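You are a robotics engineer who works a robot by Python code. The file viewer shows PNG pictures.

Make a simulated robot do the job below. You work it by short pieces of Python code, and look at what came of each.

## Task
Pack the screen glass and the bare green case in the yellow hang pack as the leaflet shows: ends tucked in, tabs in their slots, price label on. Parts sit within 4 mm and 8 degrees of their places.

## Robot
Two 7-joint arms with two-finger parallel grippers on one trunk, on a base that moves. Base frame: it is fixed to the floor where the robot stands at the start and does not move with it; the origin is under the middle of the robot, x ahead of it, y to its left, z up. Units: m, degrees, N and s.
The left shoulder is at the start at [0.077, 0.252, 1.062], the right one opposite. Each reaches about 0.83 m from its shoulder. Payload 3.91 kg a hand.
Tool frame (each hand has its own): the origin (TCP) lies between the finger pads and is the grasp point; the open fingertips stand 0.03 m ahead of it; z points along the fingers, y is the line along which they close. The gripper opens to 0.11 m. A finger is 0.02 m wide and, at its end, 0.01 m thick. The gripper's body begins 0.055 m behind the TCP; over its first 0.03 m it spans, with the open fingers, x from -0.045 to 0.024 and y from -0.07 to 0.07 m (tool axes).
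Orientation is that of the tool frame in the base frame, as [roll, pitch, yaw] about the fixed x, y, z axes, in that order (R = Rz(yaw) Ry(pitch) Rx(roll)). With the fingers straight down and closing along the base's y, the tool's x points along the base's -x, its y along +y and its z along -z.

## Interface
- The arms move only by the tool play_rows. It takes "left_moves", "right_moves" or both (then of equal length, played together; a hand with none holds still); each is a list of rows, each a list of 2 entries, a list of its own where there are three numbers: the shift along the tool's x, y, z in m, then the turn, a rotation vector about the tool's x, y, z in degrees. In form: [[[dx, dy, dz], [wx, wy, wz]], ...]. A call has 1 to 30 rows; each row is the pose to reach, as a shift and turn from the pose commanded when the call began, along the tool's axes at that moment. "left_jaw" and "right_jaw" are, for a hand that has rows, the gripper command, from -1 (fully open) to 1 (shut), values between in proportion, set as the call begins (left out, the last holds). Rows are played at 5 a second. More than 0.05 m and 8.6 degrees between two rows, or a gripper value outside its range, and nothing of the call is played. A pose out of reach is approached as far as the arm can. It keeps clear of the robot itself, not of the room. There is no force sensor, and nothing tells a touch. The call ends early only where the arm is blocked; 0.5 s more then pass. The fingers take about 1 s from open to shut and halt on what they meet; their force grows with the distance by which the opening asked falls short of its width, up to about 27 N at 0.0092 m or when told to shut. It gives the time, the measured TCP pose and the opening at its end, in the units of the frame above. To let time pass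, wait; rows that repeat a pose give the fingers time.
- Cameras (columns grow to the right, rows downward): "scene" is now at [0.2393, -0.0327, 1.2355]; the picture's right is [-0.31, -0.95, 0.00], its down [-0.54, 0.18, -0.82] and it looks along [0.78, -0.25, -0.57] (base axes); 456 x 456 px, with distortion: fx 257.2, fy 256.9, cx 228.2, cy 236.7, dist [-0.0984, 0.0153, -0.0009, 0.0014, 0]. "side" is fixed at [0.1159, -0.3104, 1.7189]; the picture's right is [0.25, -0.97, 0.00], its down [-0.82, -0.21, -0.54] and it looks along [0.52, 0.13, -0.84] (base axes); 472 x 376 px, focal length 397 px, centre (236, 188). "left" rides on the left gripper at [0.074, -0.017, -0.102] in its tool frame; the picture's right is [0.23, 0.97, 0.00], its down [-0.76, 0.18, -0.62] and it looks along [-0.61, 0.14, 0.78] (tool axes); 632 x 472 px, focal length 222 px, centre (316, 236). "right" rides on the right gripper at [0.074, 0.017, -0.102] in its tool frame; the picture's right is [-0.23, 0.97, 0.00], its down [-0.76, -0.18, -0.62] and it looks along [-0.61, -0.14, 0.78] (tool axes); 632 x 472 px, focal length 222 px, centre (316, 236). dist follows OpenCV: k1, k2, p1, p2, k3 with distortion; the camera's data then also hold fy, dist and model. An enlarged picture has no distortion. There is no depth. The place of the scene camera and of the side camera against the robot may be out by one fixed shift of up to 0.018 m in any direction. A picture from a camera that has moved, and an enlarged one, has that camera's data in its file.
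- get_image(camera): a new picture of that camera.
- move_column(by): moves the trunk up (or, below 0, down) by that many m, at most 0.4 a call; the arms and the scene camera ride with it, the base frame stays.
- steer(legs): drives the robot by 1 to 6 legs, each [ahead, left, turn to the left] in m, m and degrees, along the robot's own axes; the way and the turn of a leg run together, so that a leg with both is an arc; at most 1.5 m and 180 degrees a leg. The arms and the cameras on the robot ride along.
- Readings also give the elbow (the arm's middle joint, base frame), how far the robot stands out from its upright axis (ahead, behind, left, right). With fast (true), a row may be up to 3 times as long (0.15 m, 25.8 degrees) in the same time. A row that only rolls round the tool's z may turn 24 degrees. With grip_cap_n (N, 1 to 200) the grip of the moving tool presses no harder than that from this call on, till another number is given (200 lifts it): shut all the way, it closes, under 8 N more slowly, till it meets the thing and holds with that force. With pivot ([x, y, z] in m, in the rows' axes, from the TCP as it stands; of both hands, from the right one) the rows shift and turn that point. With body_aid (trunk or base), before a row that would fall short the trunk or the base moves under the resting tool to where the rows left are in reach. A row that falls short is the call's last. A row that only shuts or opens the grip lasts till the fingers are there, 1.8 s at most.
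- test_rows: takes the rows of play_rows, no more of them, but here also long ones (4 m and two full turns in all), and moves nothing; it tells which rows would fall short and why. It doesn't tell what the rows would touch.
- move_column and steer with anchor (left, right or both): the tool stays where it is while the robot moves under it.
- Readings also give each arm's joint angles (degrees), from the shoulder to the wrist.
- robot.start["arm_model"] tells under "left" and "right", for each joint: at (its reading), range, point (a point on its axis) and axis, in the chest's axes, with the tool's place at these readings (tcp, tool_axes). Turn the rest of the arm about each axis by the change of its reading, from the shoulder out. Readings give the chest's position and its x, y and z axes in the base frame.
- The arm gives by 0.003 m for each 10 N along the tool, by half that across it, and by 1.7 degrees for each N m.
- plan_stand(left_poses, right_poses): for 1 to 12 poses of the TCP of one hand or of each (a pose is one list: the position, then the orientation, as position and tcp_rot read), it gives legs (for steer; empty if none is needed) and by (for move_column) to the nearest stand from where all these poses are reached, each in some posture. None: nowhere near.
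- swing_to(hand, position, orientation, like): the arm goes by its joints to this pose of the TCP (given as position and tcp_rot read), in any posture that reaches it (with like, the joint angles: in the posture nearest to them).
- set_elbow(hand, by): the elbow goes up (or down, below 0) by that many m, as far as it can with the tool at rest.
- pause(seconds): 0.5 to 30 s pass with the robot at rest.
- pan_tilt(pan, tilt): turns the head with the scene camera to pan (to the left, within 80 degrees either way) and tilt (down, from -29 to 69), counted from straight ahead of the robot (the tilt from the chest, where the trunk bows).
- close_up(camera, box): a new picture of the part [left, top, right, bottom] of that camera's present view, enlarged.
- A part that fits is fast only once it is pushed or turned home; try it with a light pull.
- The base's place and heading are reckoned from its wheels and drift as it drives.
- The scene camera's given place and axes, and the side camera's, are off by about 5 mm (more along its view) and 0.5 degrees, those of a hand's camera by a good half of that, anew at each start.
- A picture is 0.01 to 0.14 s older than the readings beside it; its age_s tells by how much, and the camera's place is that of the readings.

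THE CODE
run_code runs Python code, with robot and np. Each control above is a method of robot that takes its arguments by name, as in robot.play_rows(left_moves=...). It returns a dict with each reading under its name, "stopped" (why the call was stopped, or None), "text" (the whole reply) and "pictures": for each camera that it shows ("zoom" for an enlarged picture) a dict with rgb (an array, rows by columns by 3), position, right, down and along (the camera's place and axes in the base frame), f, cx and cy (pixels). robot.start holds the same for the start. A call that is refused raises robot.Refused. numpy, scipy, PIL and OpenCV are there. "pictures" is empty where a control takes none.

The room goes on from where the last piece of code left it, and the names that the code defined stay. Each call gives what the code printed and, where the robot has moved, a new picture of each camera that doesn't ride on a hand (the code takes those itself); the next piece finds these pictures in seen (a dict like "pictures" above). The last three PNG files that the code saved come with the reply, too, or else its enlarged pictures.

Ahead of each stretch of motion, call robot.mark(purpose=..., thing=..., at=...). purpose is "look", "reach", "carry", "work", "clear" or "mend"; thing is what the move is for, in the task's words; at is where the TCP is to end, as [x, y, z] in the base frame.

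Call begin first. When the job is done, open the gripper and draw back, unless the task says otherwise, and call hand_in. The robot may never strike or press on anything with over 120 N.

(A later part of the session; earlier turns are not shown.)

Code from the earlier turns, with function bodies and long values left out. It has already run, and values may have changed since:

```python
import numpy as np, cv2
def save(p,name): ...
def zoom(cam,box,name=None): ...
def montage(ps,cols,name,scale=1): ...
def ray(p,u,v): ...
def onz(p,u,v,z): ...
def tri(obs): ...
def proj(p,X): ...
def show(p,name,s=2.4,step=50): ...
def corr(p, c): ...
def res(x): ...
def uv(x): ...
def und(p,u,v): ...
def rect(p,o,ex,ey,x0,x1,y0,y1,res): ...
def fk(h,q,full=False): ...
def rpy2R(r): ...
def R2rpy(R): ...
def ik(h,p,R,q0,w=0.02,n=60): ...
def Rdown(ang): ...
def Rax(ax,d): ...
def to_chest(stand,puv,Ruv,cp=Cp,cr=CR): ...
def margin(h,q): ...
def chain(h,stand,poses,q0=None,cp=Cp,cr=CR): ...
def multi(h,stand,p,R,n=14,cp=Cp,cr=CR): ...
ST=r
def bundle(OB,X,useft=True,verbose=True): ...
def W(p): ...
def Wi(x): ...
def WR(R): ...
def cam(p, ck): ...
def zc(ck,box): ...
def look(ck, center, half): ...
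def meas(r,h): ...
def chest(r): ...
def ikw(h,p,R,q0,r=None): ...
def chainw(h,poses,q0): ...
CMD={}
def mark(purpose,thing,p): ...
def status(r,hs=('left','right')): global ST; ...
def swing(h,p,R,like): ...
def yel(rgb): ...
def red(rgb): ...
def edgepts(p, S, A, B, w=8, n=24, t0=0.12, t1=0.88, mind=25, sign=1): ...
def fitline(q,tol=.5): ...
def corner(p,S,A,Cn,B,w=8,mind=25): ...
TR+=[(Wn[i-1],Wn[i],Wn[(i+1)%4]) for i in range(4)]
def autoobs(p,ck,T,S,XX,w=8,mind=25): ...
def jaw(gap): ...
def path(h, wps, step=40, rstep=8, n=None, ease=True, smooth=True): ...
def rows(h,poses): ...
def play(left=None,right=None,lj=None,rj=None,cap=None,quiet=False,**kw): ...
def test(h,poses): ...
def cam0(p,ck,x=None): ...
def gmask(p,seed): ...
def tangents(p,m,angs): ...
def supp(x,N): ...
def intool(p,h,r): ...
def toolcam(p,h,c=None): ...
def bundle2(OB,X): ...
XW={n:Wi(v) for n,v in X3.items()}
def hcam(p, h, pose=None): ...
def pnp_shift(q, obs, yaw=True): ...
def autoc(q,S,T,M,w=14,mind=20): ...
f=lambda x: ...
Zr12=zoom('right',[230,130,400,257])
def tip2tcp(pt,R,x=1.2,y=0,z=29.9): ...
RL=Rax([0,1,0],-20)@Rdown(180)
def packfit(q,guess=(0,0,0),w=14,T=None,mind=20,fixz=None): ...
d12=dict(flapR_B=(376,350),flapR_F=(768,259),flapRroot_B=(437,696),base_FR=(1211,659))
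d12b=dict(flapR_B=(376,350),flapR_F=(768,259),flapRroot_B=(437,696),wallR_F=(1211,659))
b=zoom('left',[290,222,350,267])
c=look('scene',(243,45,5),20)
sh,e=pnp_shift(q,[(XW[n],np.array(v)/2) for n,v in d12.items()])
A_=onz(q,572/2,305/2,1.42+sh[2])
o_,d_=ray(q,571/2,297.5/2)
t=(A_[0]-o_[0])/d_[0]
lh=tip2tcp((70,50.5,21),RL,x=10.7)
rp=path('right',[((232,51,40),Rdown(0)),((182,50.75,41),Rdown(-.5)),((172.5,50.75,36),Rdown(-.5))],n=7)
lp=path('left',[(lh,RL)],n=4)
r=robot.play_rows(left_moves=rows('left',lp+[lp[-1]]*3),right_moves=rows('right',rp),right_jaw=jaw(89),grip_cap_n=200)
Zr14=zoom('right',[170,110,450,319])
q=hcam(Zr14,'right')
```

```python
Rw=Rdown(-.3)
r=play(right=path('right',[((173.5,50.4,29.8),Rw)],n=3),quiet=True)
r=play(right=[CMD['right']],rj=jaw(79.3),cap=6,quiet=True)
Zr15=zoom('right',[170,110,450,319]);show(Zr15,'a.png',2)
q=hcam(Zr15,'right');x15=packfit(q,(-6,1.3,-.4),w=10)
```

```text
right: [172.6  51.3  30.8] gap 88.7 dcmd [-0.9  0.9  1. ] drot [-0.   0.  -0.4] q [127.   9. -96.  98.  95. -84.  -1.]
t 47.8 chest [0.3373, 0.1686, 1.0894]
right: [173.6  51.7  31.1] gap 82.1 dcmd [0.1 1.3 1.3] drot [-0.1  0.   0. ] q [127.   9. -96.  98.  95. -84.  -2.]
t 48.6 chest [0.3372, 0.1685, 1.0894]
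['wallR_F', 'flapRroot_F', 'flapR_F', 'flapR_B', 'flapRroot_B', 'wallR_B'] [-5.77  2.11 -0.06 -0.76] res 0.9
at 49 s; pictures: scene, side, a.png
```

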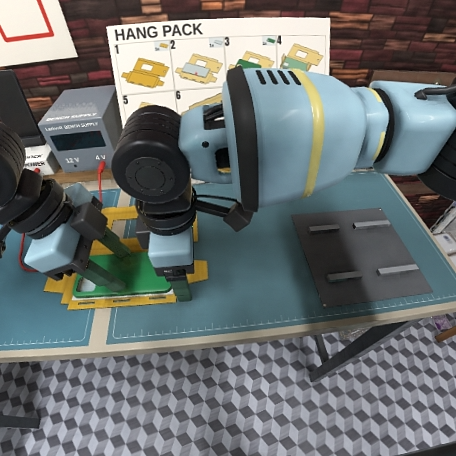

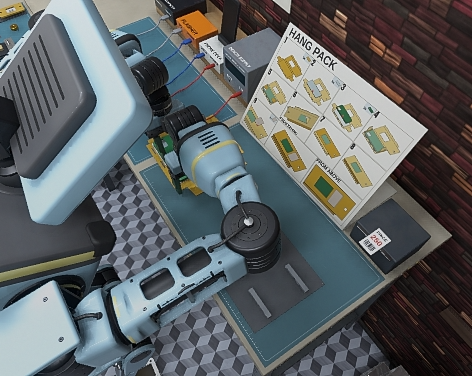

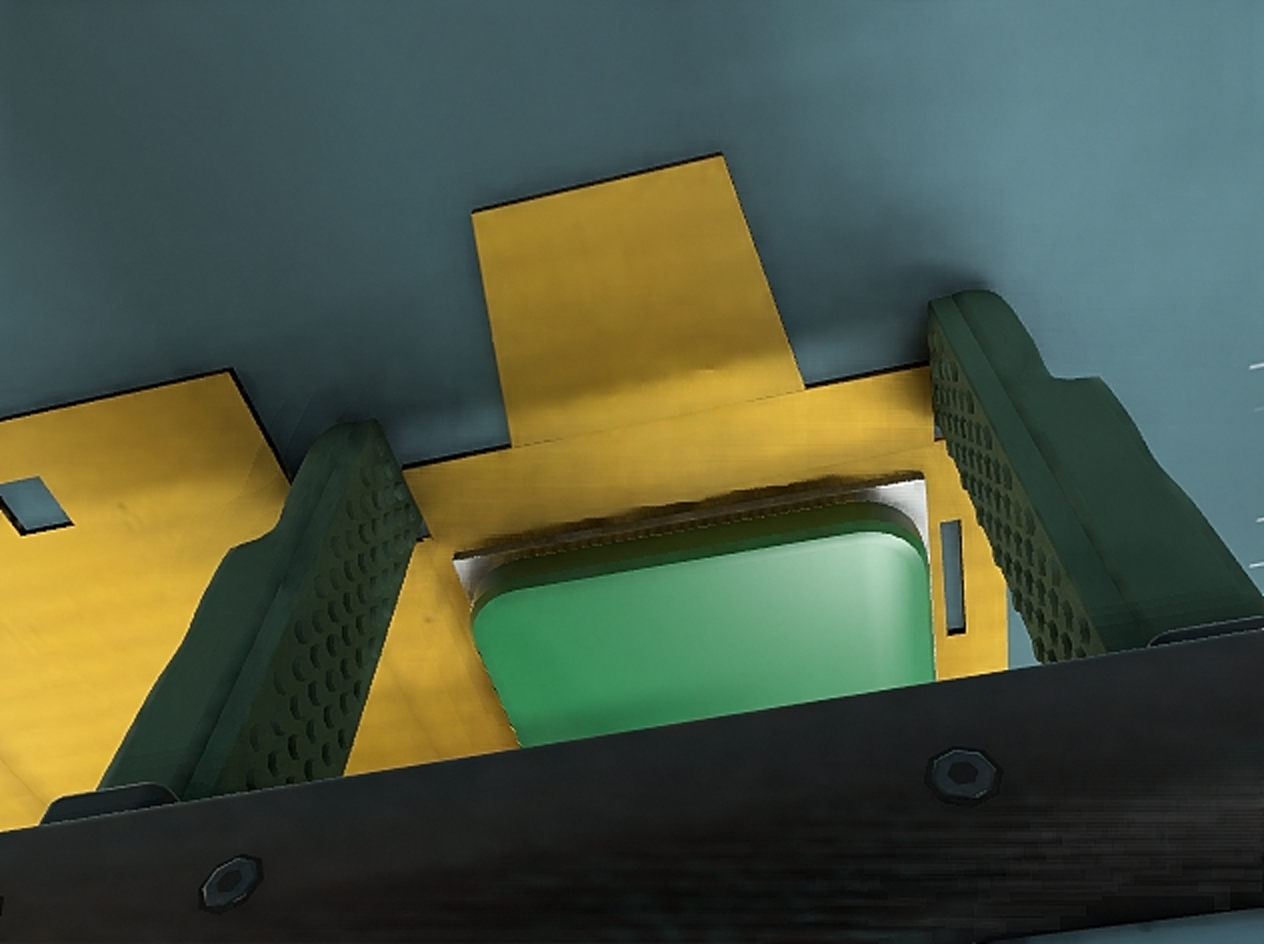

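```python
mark('work','yellow hang pack (draw it clear of the lead)',(228.5,50.4,30))
r=play(right=[(np.array([173.5+s,50.4,29.9]),Rw) for s in (2,6,11,15)],quiet=True)
Zr16=zoom('right',[170,110,450,319]);show(Zr16,'a.png',2)
q=hcam(Zr16,'right')
try: x16=packfit(q,(9,2.1,-.7),w=14)
except Exception as e: print(e)
```

```text
right: [188.3  49.7  30.8] gap 81.9 dcmd [-0.2 -0.7  0.9] drot [-0.1  0.   0. ] q [127.  11. -96. 100.  94. -84.  -2.]
t 49.8 chest [0.3371, 0.1687, 1.0894]
['wallR_F', 'flapRroot_F', 'flapR_F', 'flapR_B', 'flapRroot_B', 'wallR_B'] [ 9.29  2.03  0.15 -0.73] res 1.0
at 50 s; pictures: scene, side, a.png
```

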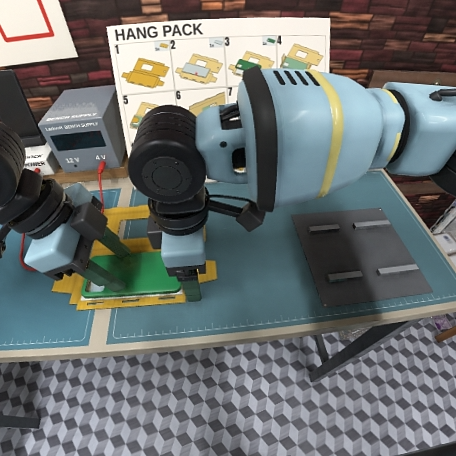

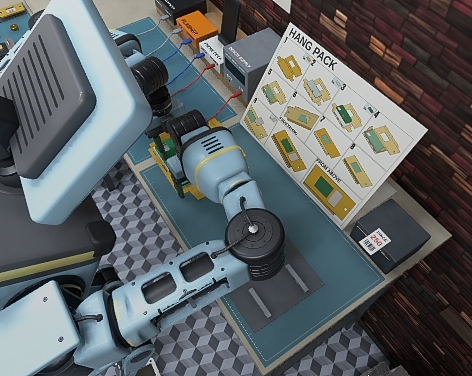

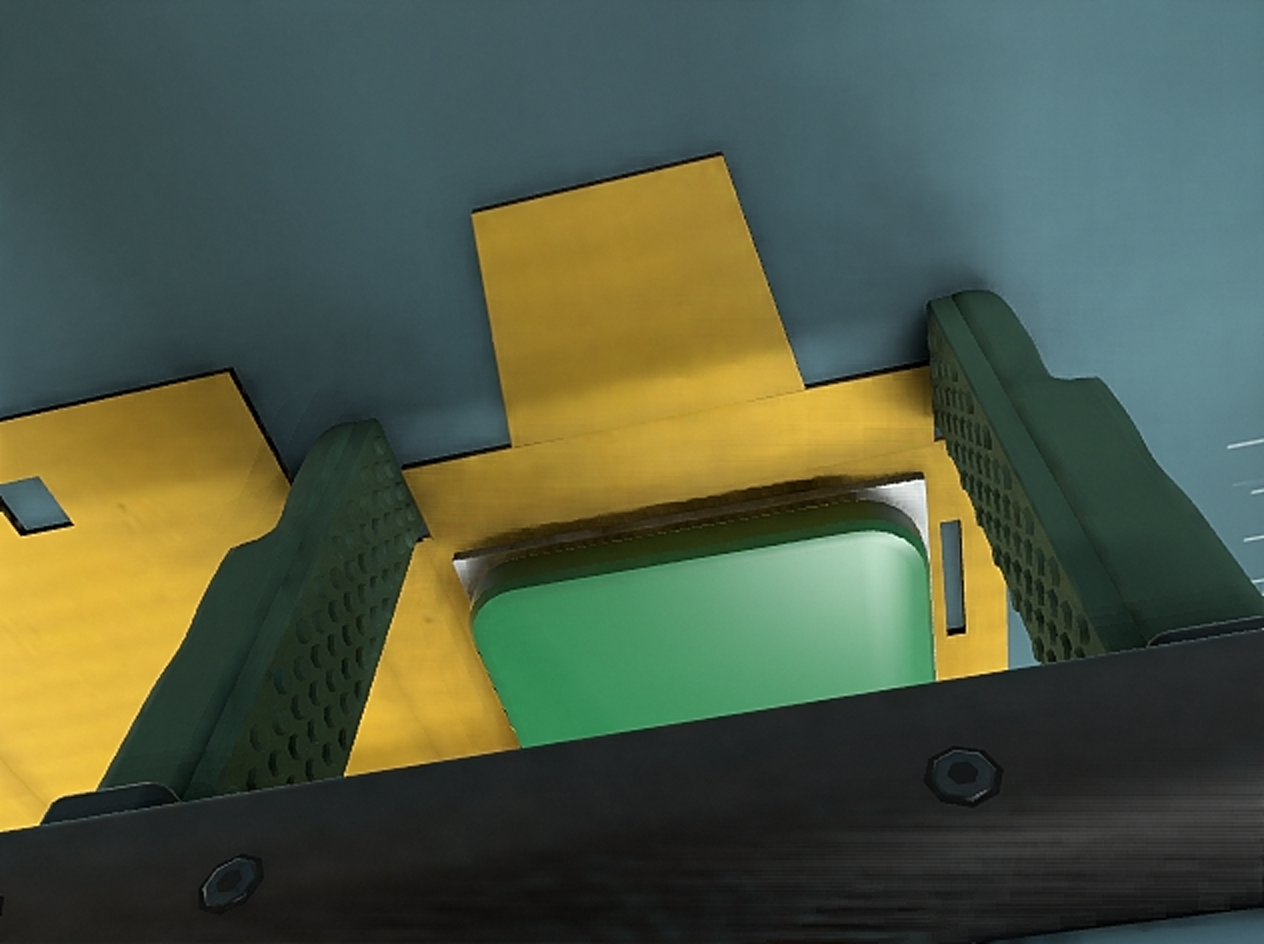

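```python
lh=tip2tcp((107,50.5,17.5),RL,x=10.7)
rp=[(np.array([188.5+s,50.4,29.9]),Rw) for s in (4,13,24,34,41,43)]
r=play(path('left',[(lh,RL)],n=6),rp)
Zr17=zoom('right',[170,110,450,319]);q=hcam(Zr17,'right');x17=packfit(q,(52,2.1,-.7),w=14)
a=look('scene',(134,90,5),150);show(a,'b.png',2.5);xs=packfit(a,(52,1,-.7),w=8,fixz=0)
Zl17=zoom('left',[130,0,560,321]);show(Zl17,'a.png',2)
c=look('side',(40,150,0),110);show(c,'c.png',2)
```

```text
left: [106.5  49.3  49.9] gap 50.5 dcmd [-0.3 -1.2  0.6] drot [-0.2  0.2 -0. ] q [121.  42. -89. 118.  96. -72. -14.]
right: [230.9  50.3  30.5] gap 81.9 dcmd [-0.6 -0.1  0.6] drot [-0.1  0.   0. ] q [127.  19. -96. 106.  94. -85.  -3.]
t 51.3 chest [0.3373, 0.1685, 1.0894]
['wallR_F', 'flapRroot_F', 'flapR_F', 'flapR_B', 'flapRroot_B', 'wallR_B'] [52.25  2.07  0.07 -0.74] res 0.9
['base_FL', 'base_FR', 'flapR_F', 'flapL_F', 'flapLroot_F', 'wallL_F', 'base_Ln', 'win_FL', 'win_BL', 'win_BR', 'win_FR'] [50.96  0.38  0.   -0.72] res 0.6
at 51 s; pictures: scene, side, b.png, a.png, c.png
```

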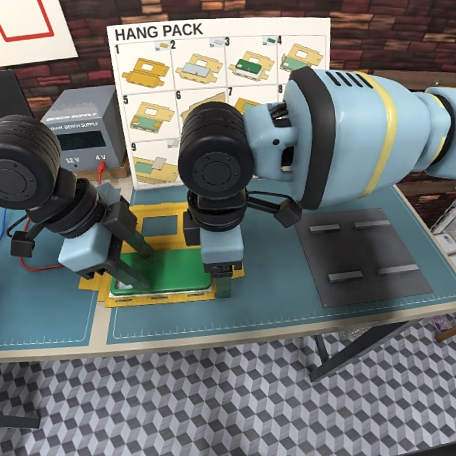

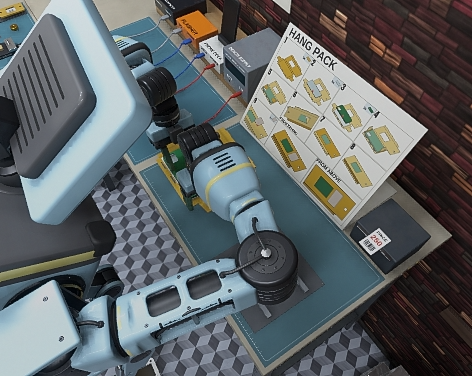

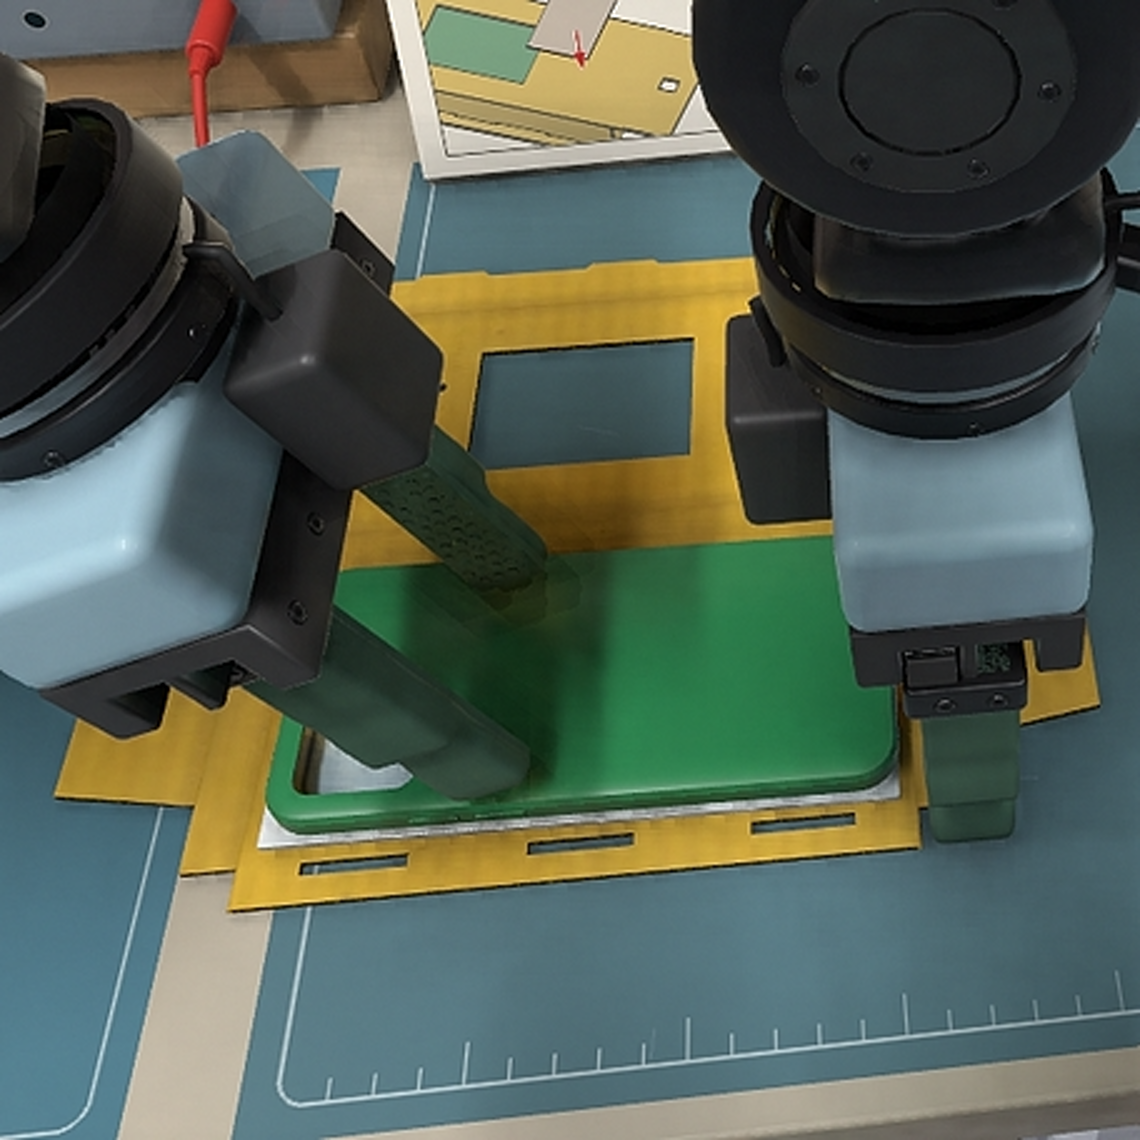

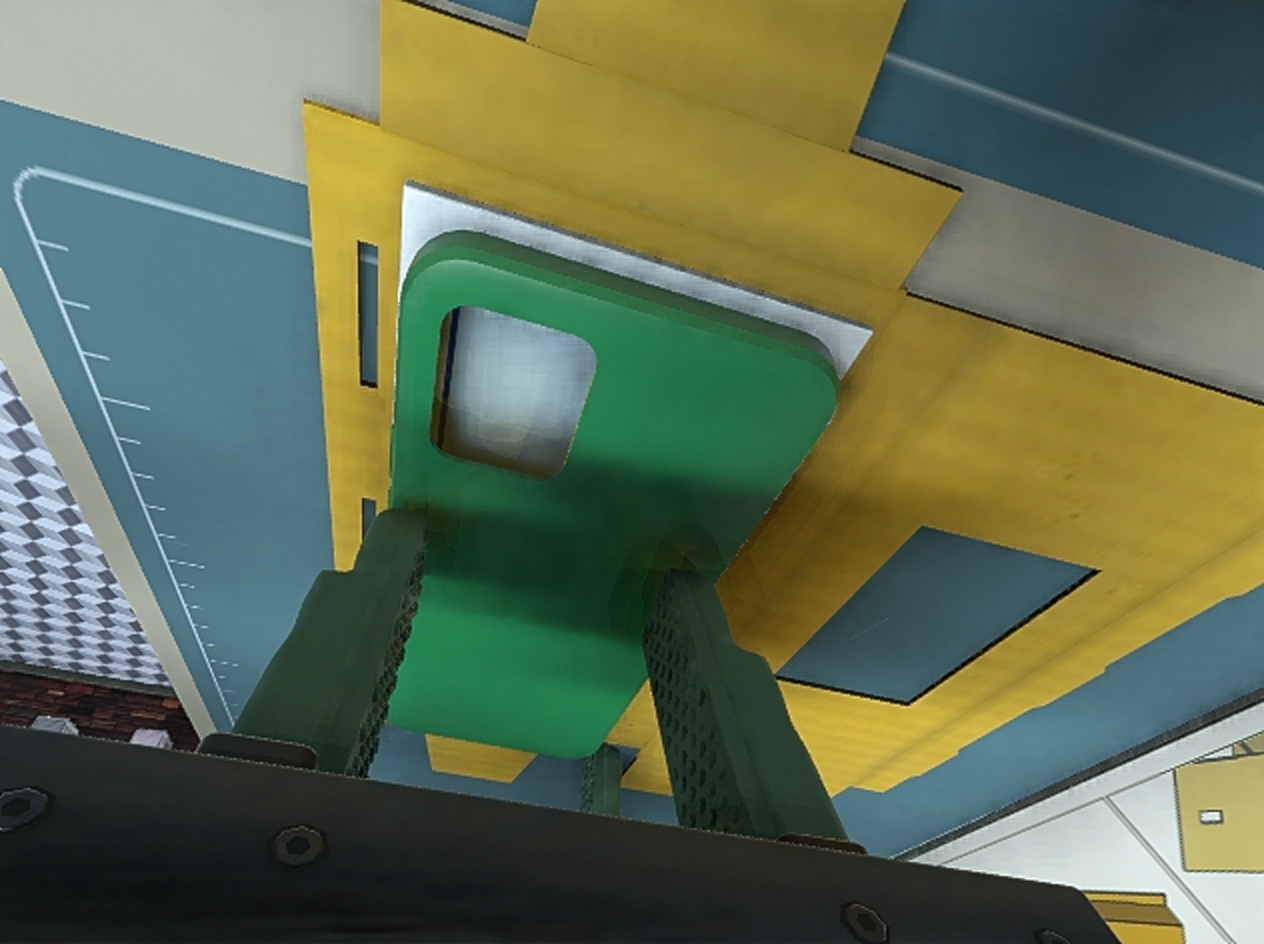

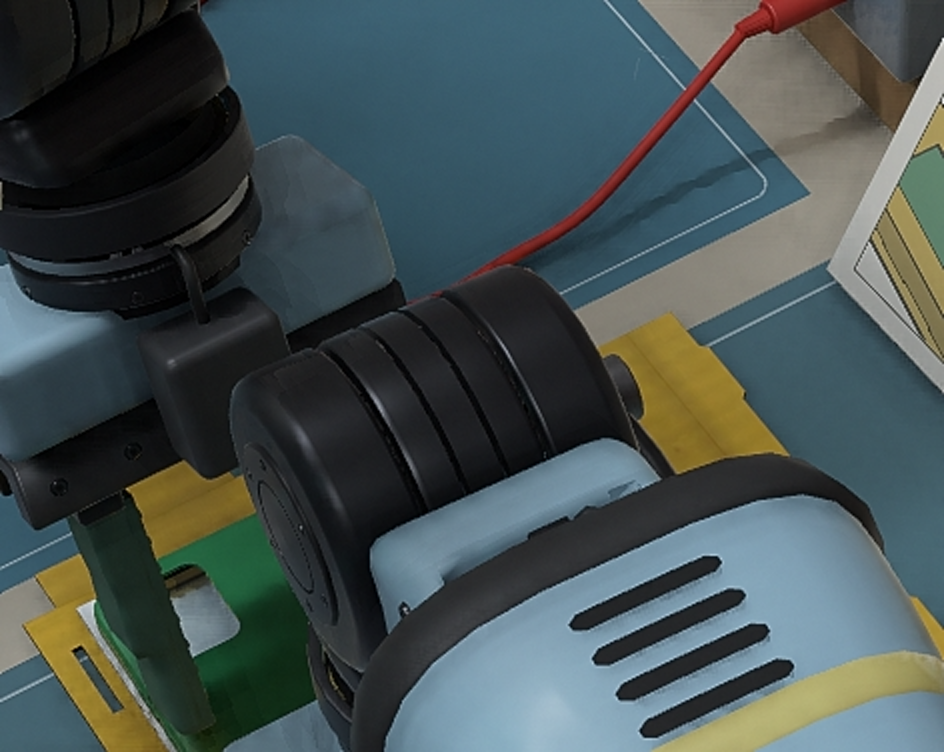

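```python
q=hcam(Zl17,'left');xl=packfit(q,(51,0.4,-.7),w=14)
zt=1.45+xl[2]
print('glass corners',np.round(onz(q,404/2,185/2,zt+1.8),1),np.round(onz(q,872/2,332/2,zt+1.8),1))
# case top from the camera hole, seen by two cameras is weak; use the case's width in this view
for z in (10,11,12,13): 
    A_=onz(q,393/2,430/2,z);B_=onz(q,790/2,482/2,z);print(z,np.round(A_,1),np.round(B_,1),round(B_[1]-A_[1],1))
def about(pose,c,axis,deg):
    Rr=Rax(axis,deg);return (np.array(c)+Rr@(pose[0]-np.array(c)),Rr@pose[1])
H1=np.array([218.6,50.8,0.75]);AX=np.array([np.sin(np.radians(.7)),np.cos(np.radians(.7)),0])
P0=(np.array([231.5,50.4,30.4]),Rw)
ps=[about(P0,H1,AX,-a) for a in (3,8,14,20)]
test('right',ps)
```

```text
['base_FL', 'flapR_F', 'flapR_B', 'wallL_B', 'flapLroot_B', 'base_Ln', 'hang_B', 'fw_Rroot', 'win_FL', 'win_BL', 'win_BR', 'win_FR'] [50.97  2.21  0.3  -0.85] res 1.9
glass corners [56.  15.5  3.6] [58.  93.1  3.6]
10 [94.  15.8 10. ] [84.8 92.7 10. ] 77.0
11 [93.1 16.  11. ] [84.1 92.2 11. ] 76.2
12 [92.3 16.1 12. ] [83.3 91.6 12. ] 75.5
13 [91.5 16.3 13. ] [82.6 91.1 13. ] 74.8
every row is in reach
at 51 s; pictures: scene, side
```

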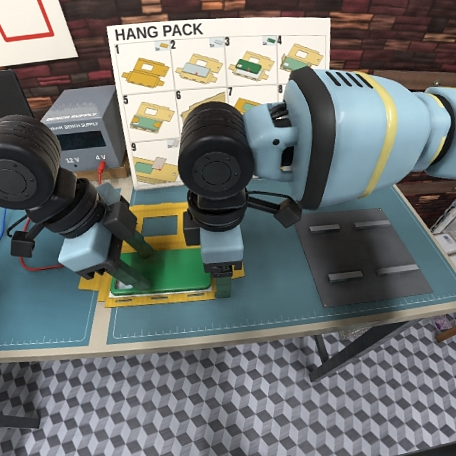

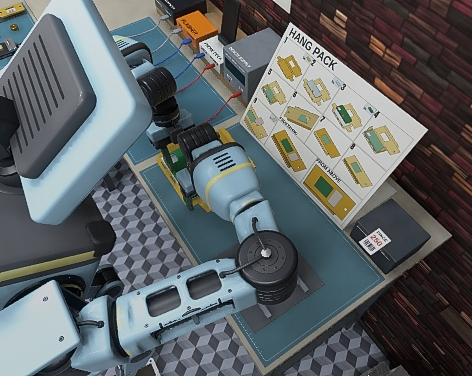

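```python
RL=Rax([0,1,0],-28)@Rdown(180)
lh=tip2tcp((108,53.5,11.3),RL,x=10.7)
mark('work','green case (hold the pack down)',lh)
r=play(left=path('left',[(lh+[0,0,3.5],RL),(lh,RL)],n=4),quiet=True)
mark('work','yellow hang pack (fold up the right end)',about(P0,H1,AX,-24)[0])
ps=[about(P0,H1,AX,-a) for a in (2,7,13,19,24)]
r=play(right=ps)
def views(cr=(230,50,10),hs=60):
    a=look('scene',cr,hs);b=zoom('right',[170,90,450,299]);c=zoom('left',[220,150,440,314]);d=look('side',cr,hs*1.3)
    montage([a,b,c,d],2,'a.png',1.4);return a,b,c,d
va=views()
```

```text
left: [104.4  54.   45.1] gap 50.5 dcmd [1.  0.5 2.4] drot [ 0.1 -0.2  0.1] q [117.  47. -86. 119.  97. -65. -20.]
t 52.5 chest [0.3369, 0.1688, 1.0895]
left: [104.4  54.   45.1] gap 50.5 dcmd [1.  0.5 2.4] drot [ 0.1 -0.2  0.1] q [117.  46. -86. 119.  97. -65. -20.]
right: [219.7  51.5  33.1] gap 82.3 dcmd [ 1.4  1.  -0. ] drot [-0.1 -0.2 -0.2] q [ 130.    2. -103.   92.   98. -102.   -2.]
t 53.8 chest [0.3363, 0.1673, 1.0916]
at 54 s; pictures: scene, side, a.png
```

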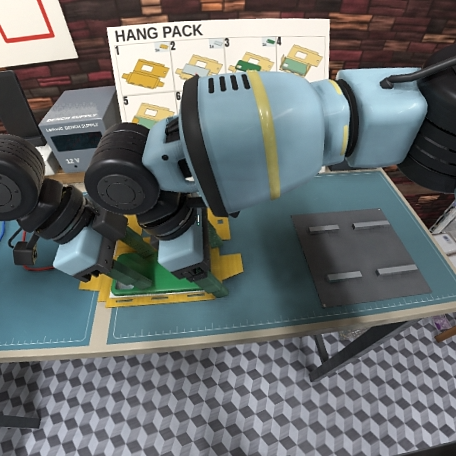

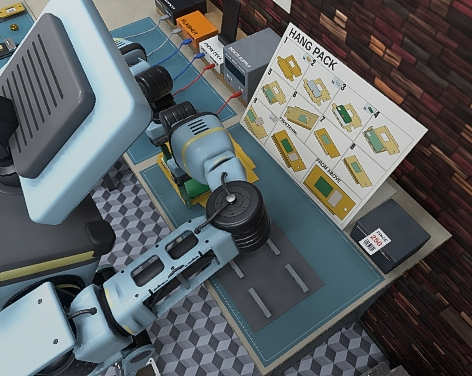

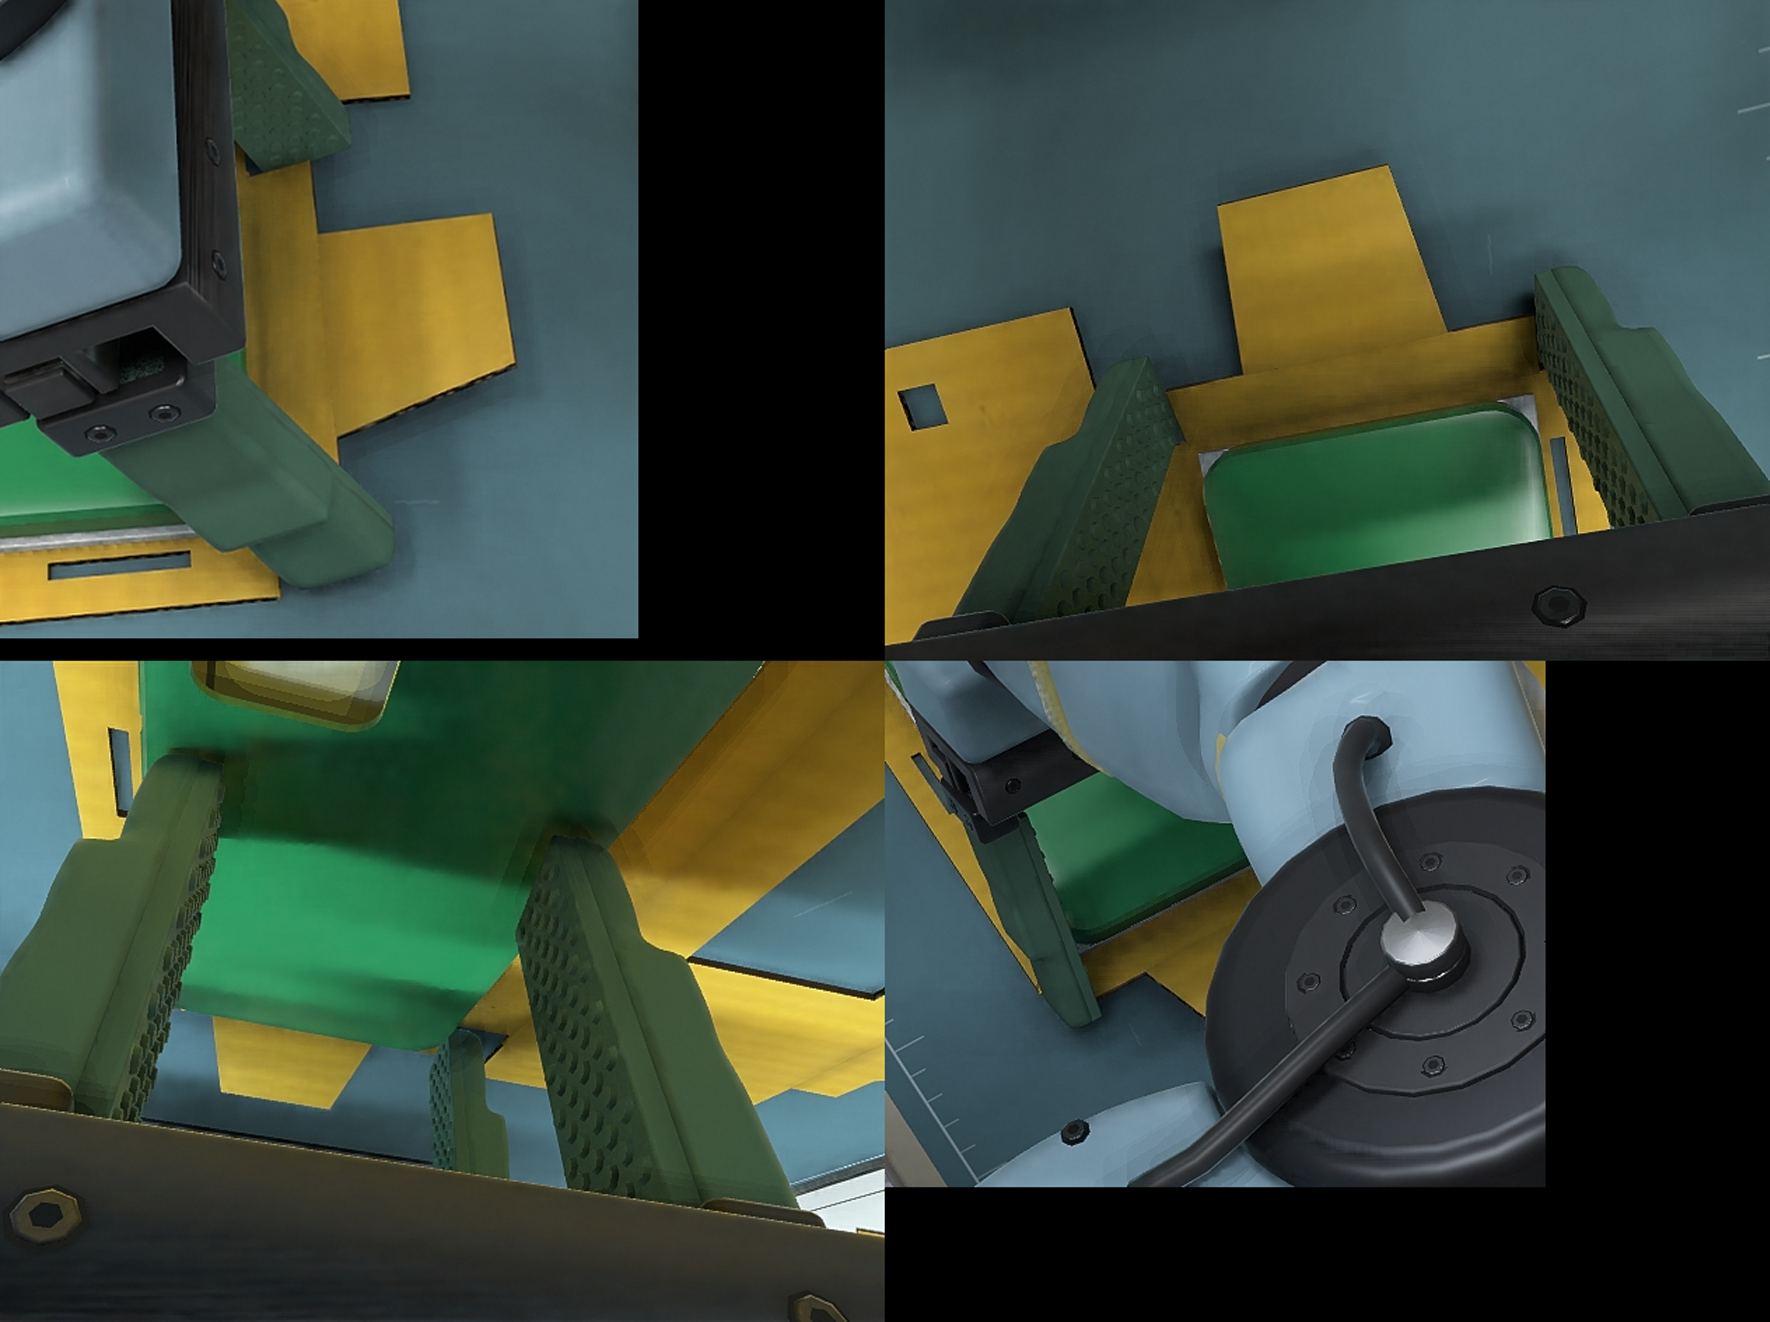

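```python
B0=H1+Rax([0,0,1],-.7)@np.array([13.9,0,0.4])
def Bp(a): return H1+Rax(AX,-a)@(B0-H1)
P24=about(P0,H1,AX,-24)
def pivpose(a): return (P24[0]+Bp(a)-Bp(24),P24[1])
r=play(right=[pivpose(a) for a in (30,40,50,60)])
va=views()
```

```text
left: [103.6  54.4  45. ] gap 50.5 dcmd [0.2 0.9 2.3] drot [ 0.1 -0.1  0.1] q [117.  46. -86. 119.  97. -65. -20.]
right: [211.1  49.7  40.7] gap 79.8 dcmd [-1.3 -0.9  1.4] drot [-0.1  0.2  0.2] q [ 131.    2. -102.   91.   99. -102.   -2.]
t 55.0 chest [0.3363, 0.1675, 1.0916]
at 55 s; pictures: scene, side, a.png
```

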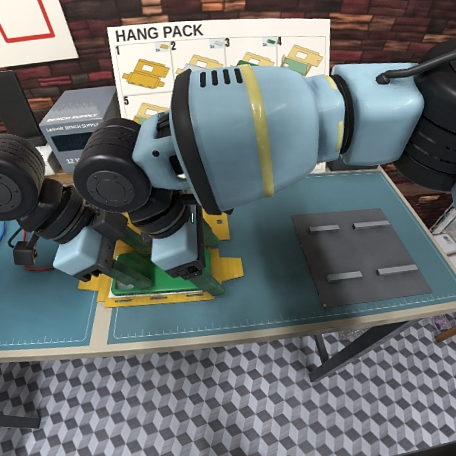

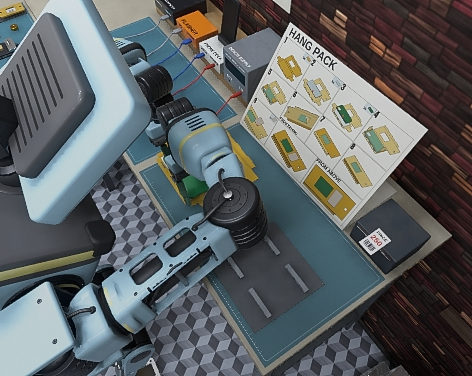

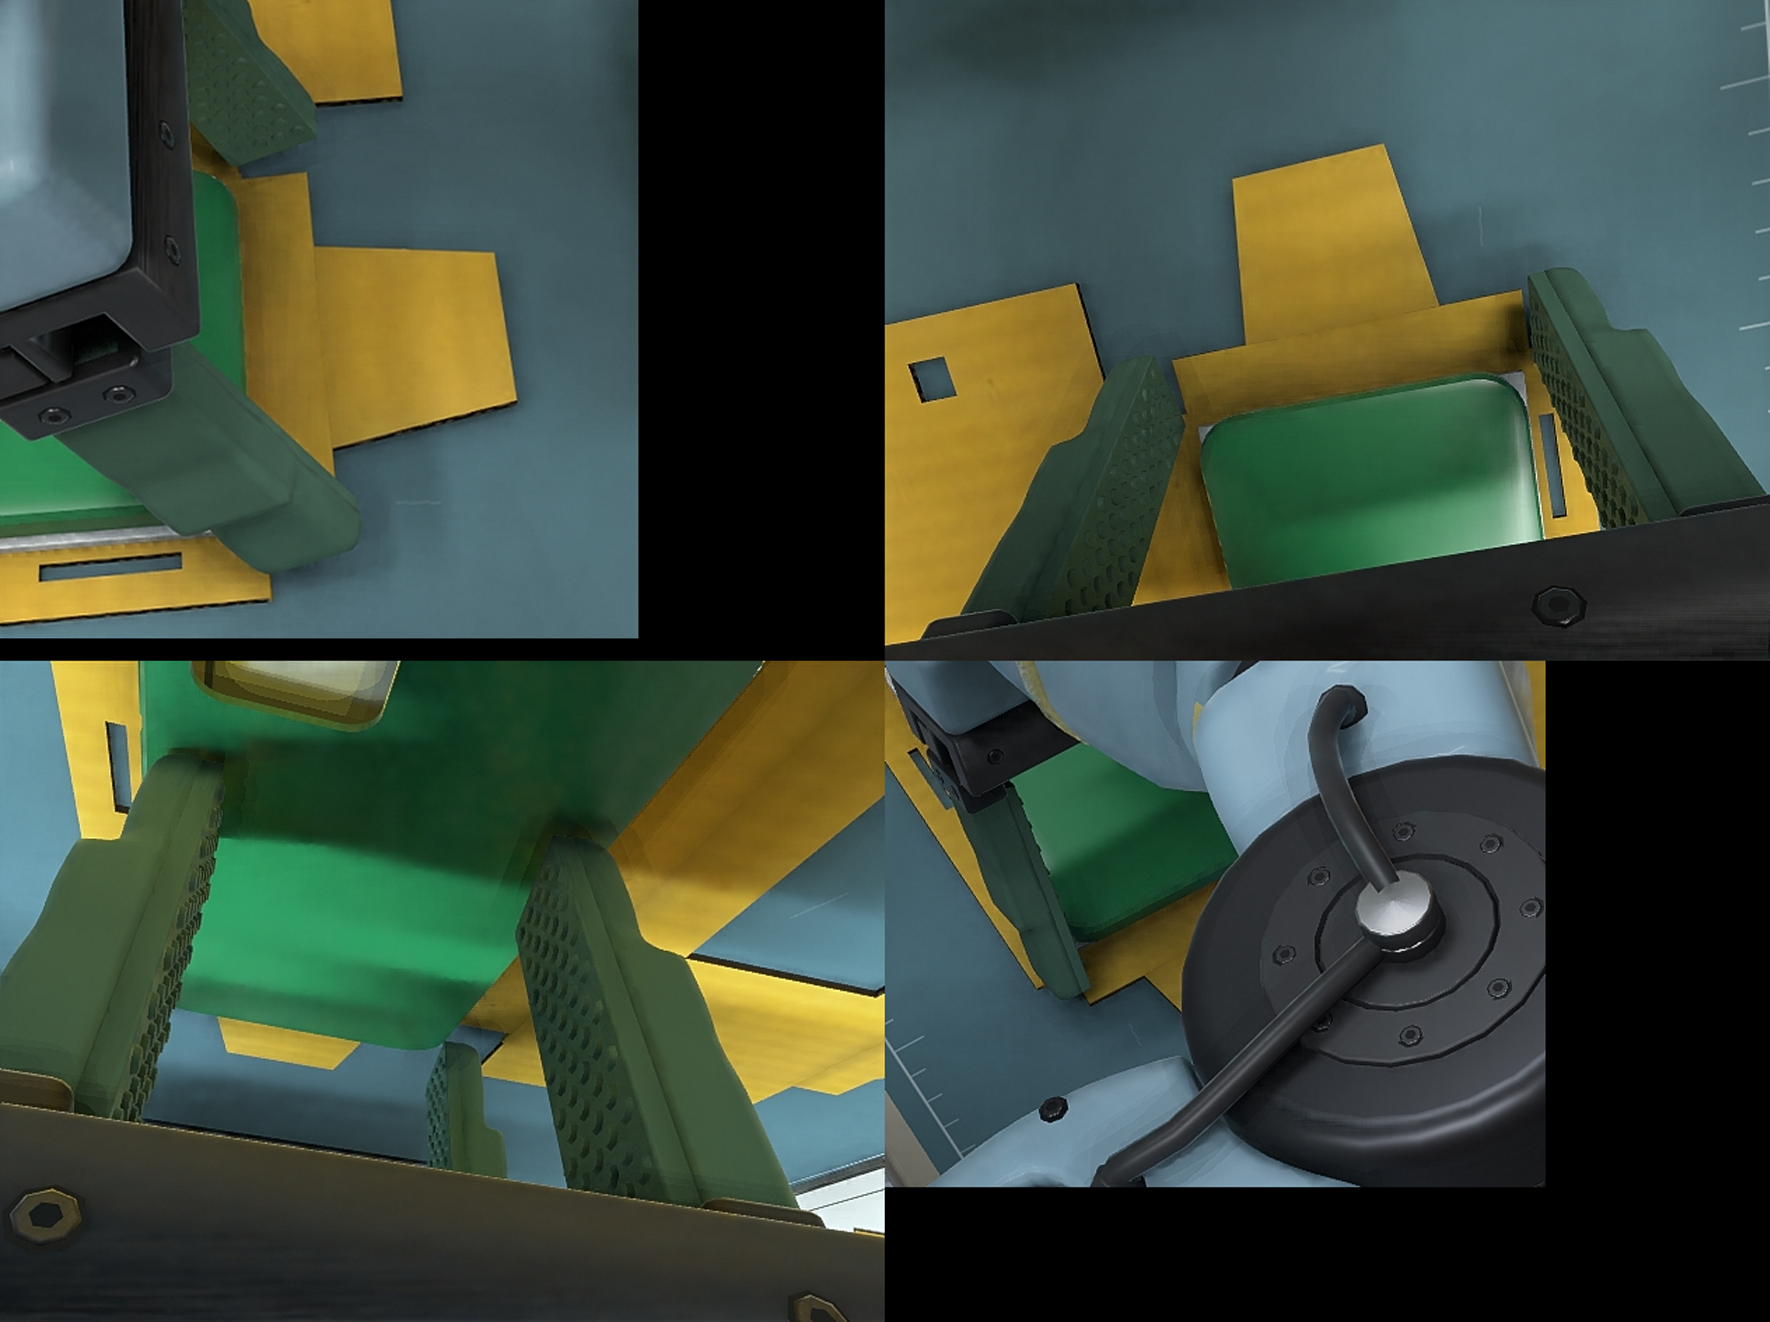

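```python
a=look('scene',(230,50,10),60);b=zoom('right',[170,90,450,299]);q=hcam(b,'right')
TB=[t for t in TR if t[1] in('base_FL','base_FR','hang_B','fw_Rroot','win_FL','win_BL','win_BR','win_FR','wallL_F','base_Ln','flapL_F','flapLroot_F','flapL_B','wallL_B','flapLroot_B')]
xs=packfit(look('scene',(134,90,5),150),(49,.4,-.7),w=8,T=TB,fixz=0)
Zl=zoom('left',[130,0,560,321]);ql=hcam(Zl,'left',(CMD['left'][0]+[0,0,2.3],CMD['left'][1]));xl=packfit(ql,(49,2,-.8),w=14,T=TB);show(Zl,'b.png',2)
print('scene FR',onz(a,271/1.4,599/1.4,1.45),'hangF',onz(a,402/1.4,97/1.4,1.45),'hand hangF',onz(q,(1076-885)/1.4,284/1.4,1.45))
off=onz(q,(1076-885)/1.4,284/1.4,1.45)-onz(a,402/1.4,97/1.4,1.45);q['position']=q['position']-off
for nm,u,v in (('flapB',(494,253),(1233,180)),('flapF',(517,400),(1384,144)),('rootB',(314,246),(1246,345)),('rootF',(334,448),(1439,306)),('wallB',(307,173),(1172,360))):
    print(nm,tri([(a,u[0]/1.4,u[1]/1.4),(q,(v[0]-885)/1.4,v[1]/1.4)]))
```

```text
['base_FL', 'base_FR', 'flapL_F', 'flapLroot_F', 'wallL_F', 'base_Ln'] [49.52  0.26  0.   -0.81] res 1.2
['base_FL', 'wallL_B', 'flapLroot_B', 'base_Ln', 'fw_Rroot', 'win_FL', 'win_BL', 'win_BR', 'win_FR'] [49.3   1.21 -0.22 -0.96] res 2.3
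scene FR [216.037   -3.1135   1.45  ] hangF [252.4672 107.9402   1.45  ] hand hangF [254.0203 110.3864   1.45  ]
flapB (array([265.9859,  64.9543,   3.5144]), [0.1486, 0.1486])
flapF (array([265.5822,  31.1135,   3.7051]), [0.1917, 0.1917])
rootB (array([230.3532,  71.3721,   2.4375]), [0.0652, 0.0652])
rootF (array([229.877 ,  25.7366,   1.9951]), [0.2864, 0.2864])
wallB (array([230.5573,  90.0256,   1.8222]), [0.0341, 0.0341])
at 55 s; pictures: b.png
```

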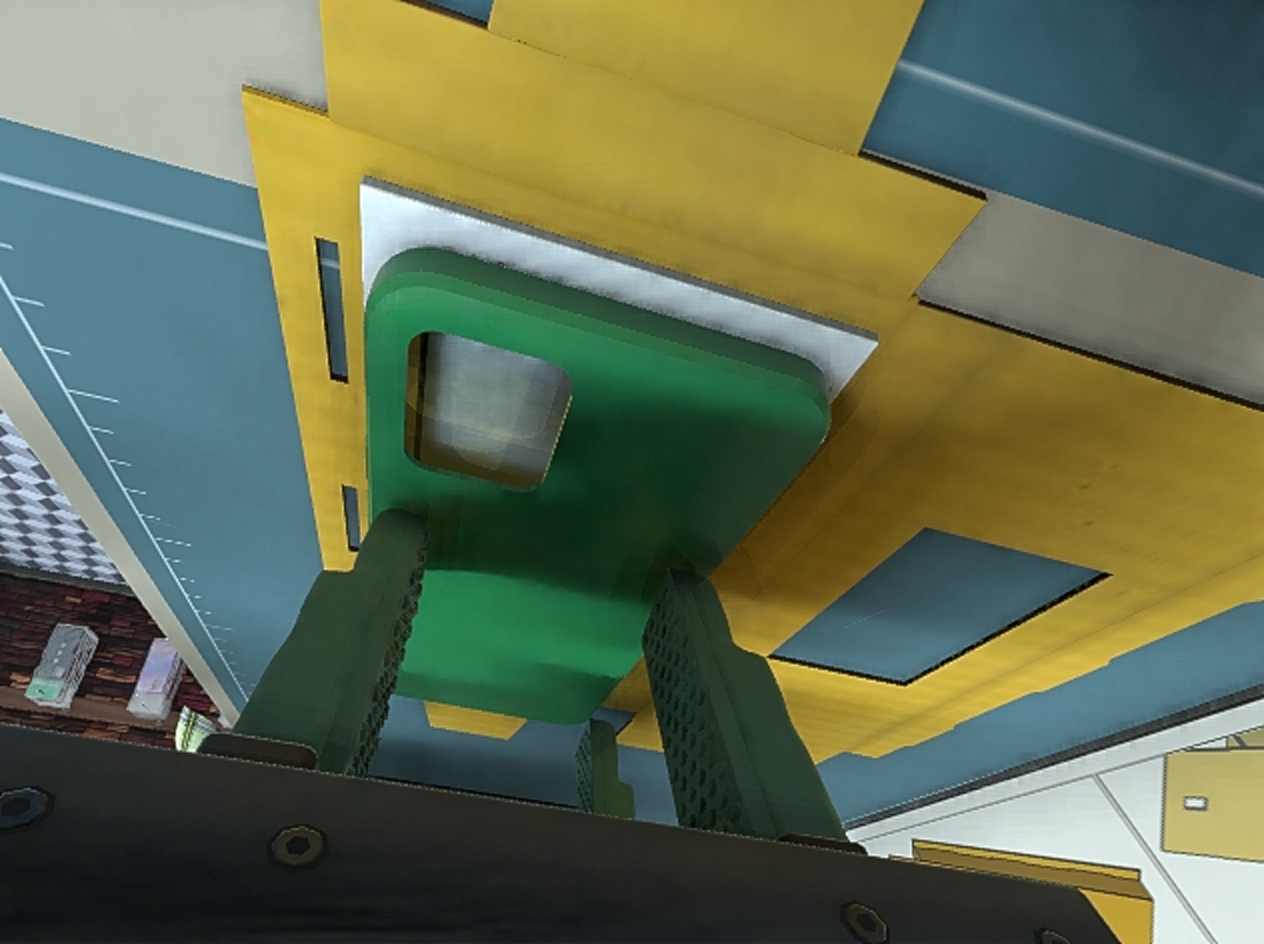

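```python
H1=np.array([217.1,50.6,0.75]);AX=np.array([np.sin(np.radians(.8)),np.cos(np.radians(.8)),0]);Rw=Rdown(-.6)
P0=(np.array([229.8,50.3,30.4]),Rw)
chainw('right',[(f'a{a}',*about(P0,H1,AX,-a)) for a in (0,15,30,45,55)],ST['right_joint angles'])
# measure case and glass against the base from the left hand picture
zt=1.45+xl[2];c=np.array([83.7,49.5,1.45])
def topack(P_,x): return np.round((np.array(P_)-c-x[:3])@Rax([0,0,1],x[3])+c,1)
print('glass',topack(onz(ql,361/2,182/2,zt+1.8),xl),topack(onz(ql,877/2,342/2,zt+1.8),xl))
print('case end (bottom edge)',topack(onz(ql,500/2,266/2,zt+2.2),xl),topack(onz(ql,760/2,346/2,zt+2.2),xl))
```

```text
right a0         [127.  19. -97. 106.  94. -84.  -3.] err 0.0000 marg 31 elbow [534.   4. 250.]
right a15        [ 133.    7. -104.   98.  100.  -91.   -2.] err 0.0000 marg 24 elbow [470.   8. 285.]
right a30        [ 137.   -4. -112.   88.  106.  -99.   -4.] err 0.0000 marg 16 elbow [405.   1. 300.]
right a45        [ 137.  -15. -119.   77.  109. -108.   -7.] err 0.0000 marg 7 elbow [344. -13. 293.]
right a55        [ 135.  -22. -124.   69.  111. -114.  -10.] err 0.0010 marg 1 elbow [308. -25. 279.]
glass [ 5.7 12.3  3.3] [ 6.4 89.7  3.2]
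case end (bottom edge) [11.1 32.   3.7] [11.9 73.3  3.7]
at 55 s; pictures: none, as the robot has not moved
```

```python
a1=look('scene',(62,25,5),30);a2=zoom('left',[230,40,450,204]);a3=zoom('right',[250,190,410,310]);a4=look('scene',(205,20,5),30)
montage([a1,a2,a4,a3],2,'a.png',1.4)
```

```text
at 55 s; pictures: a.png
```

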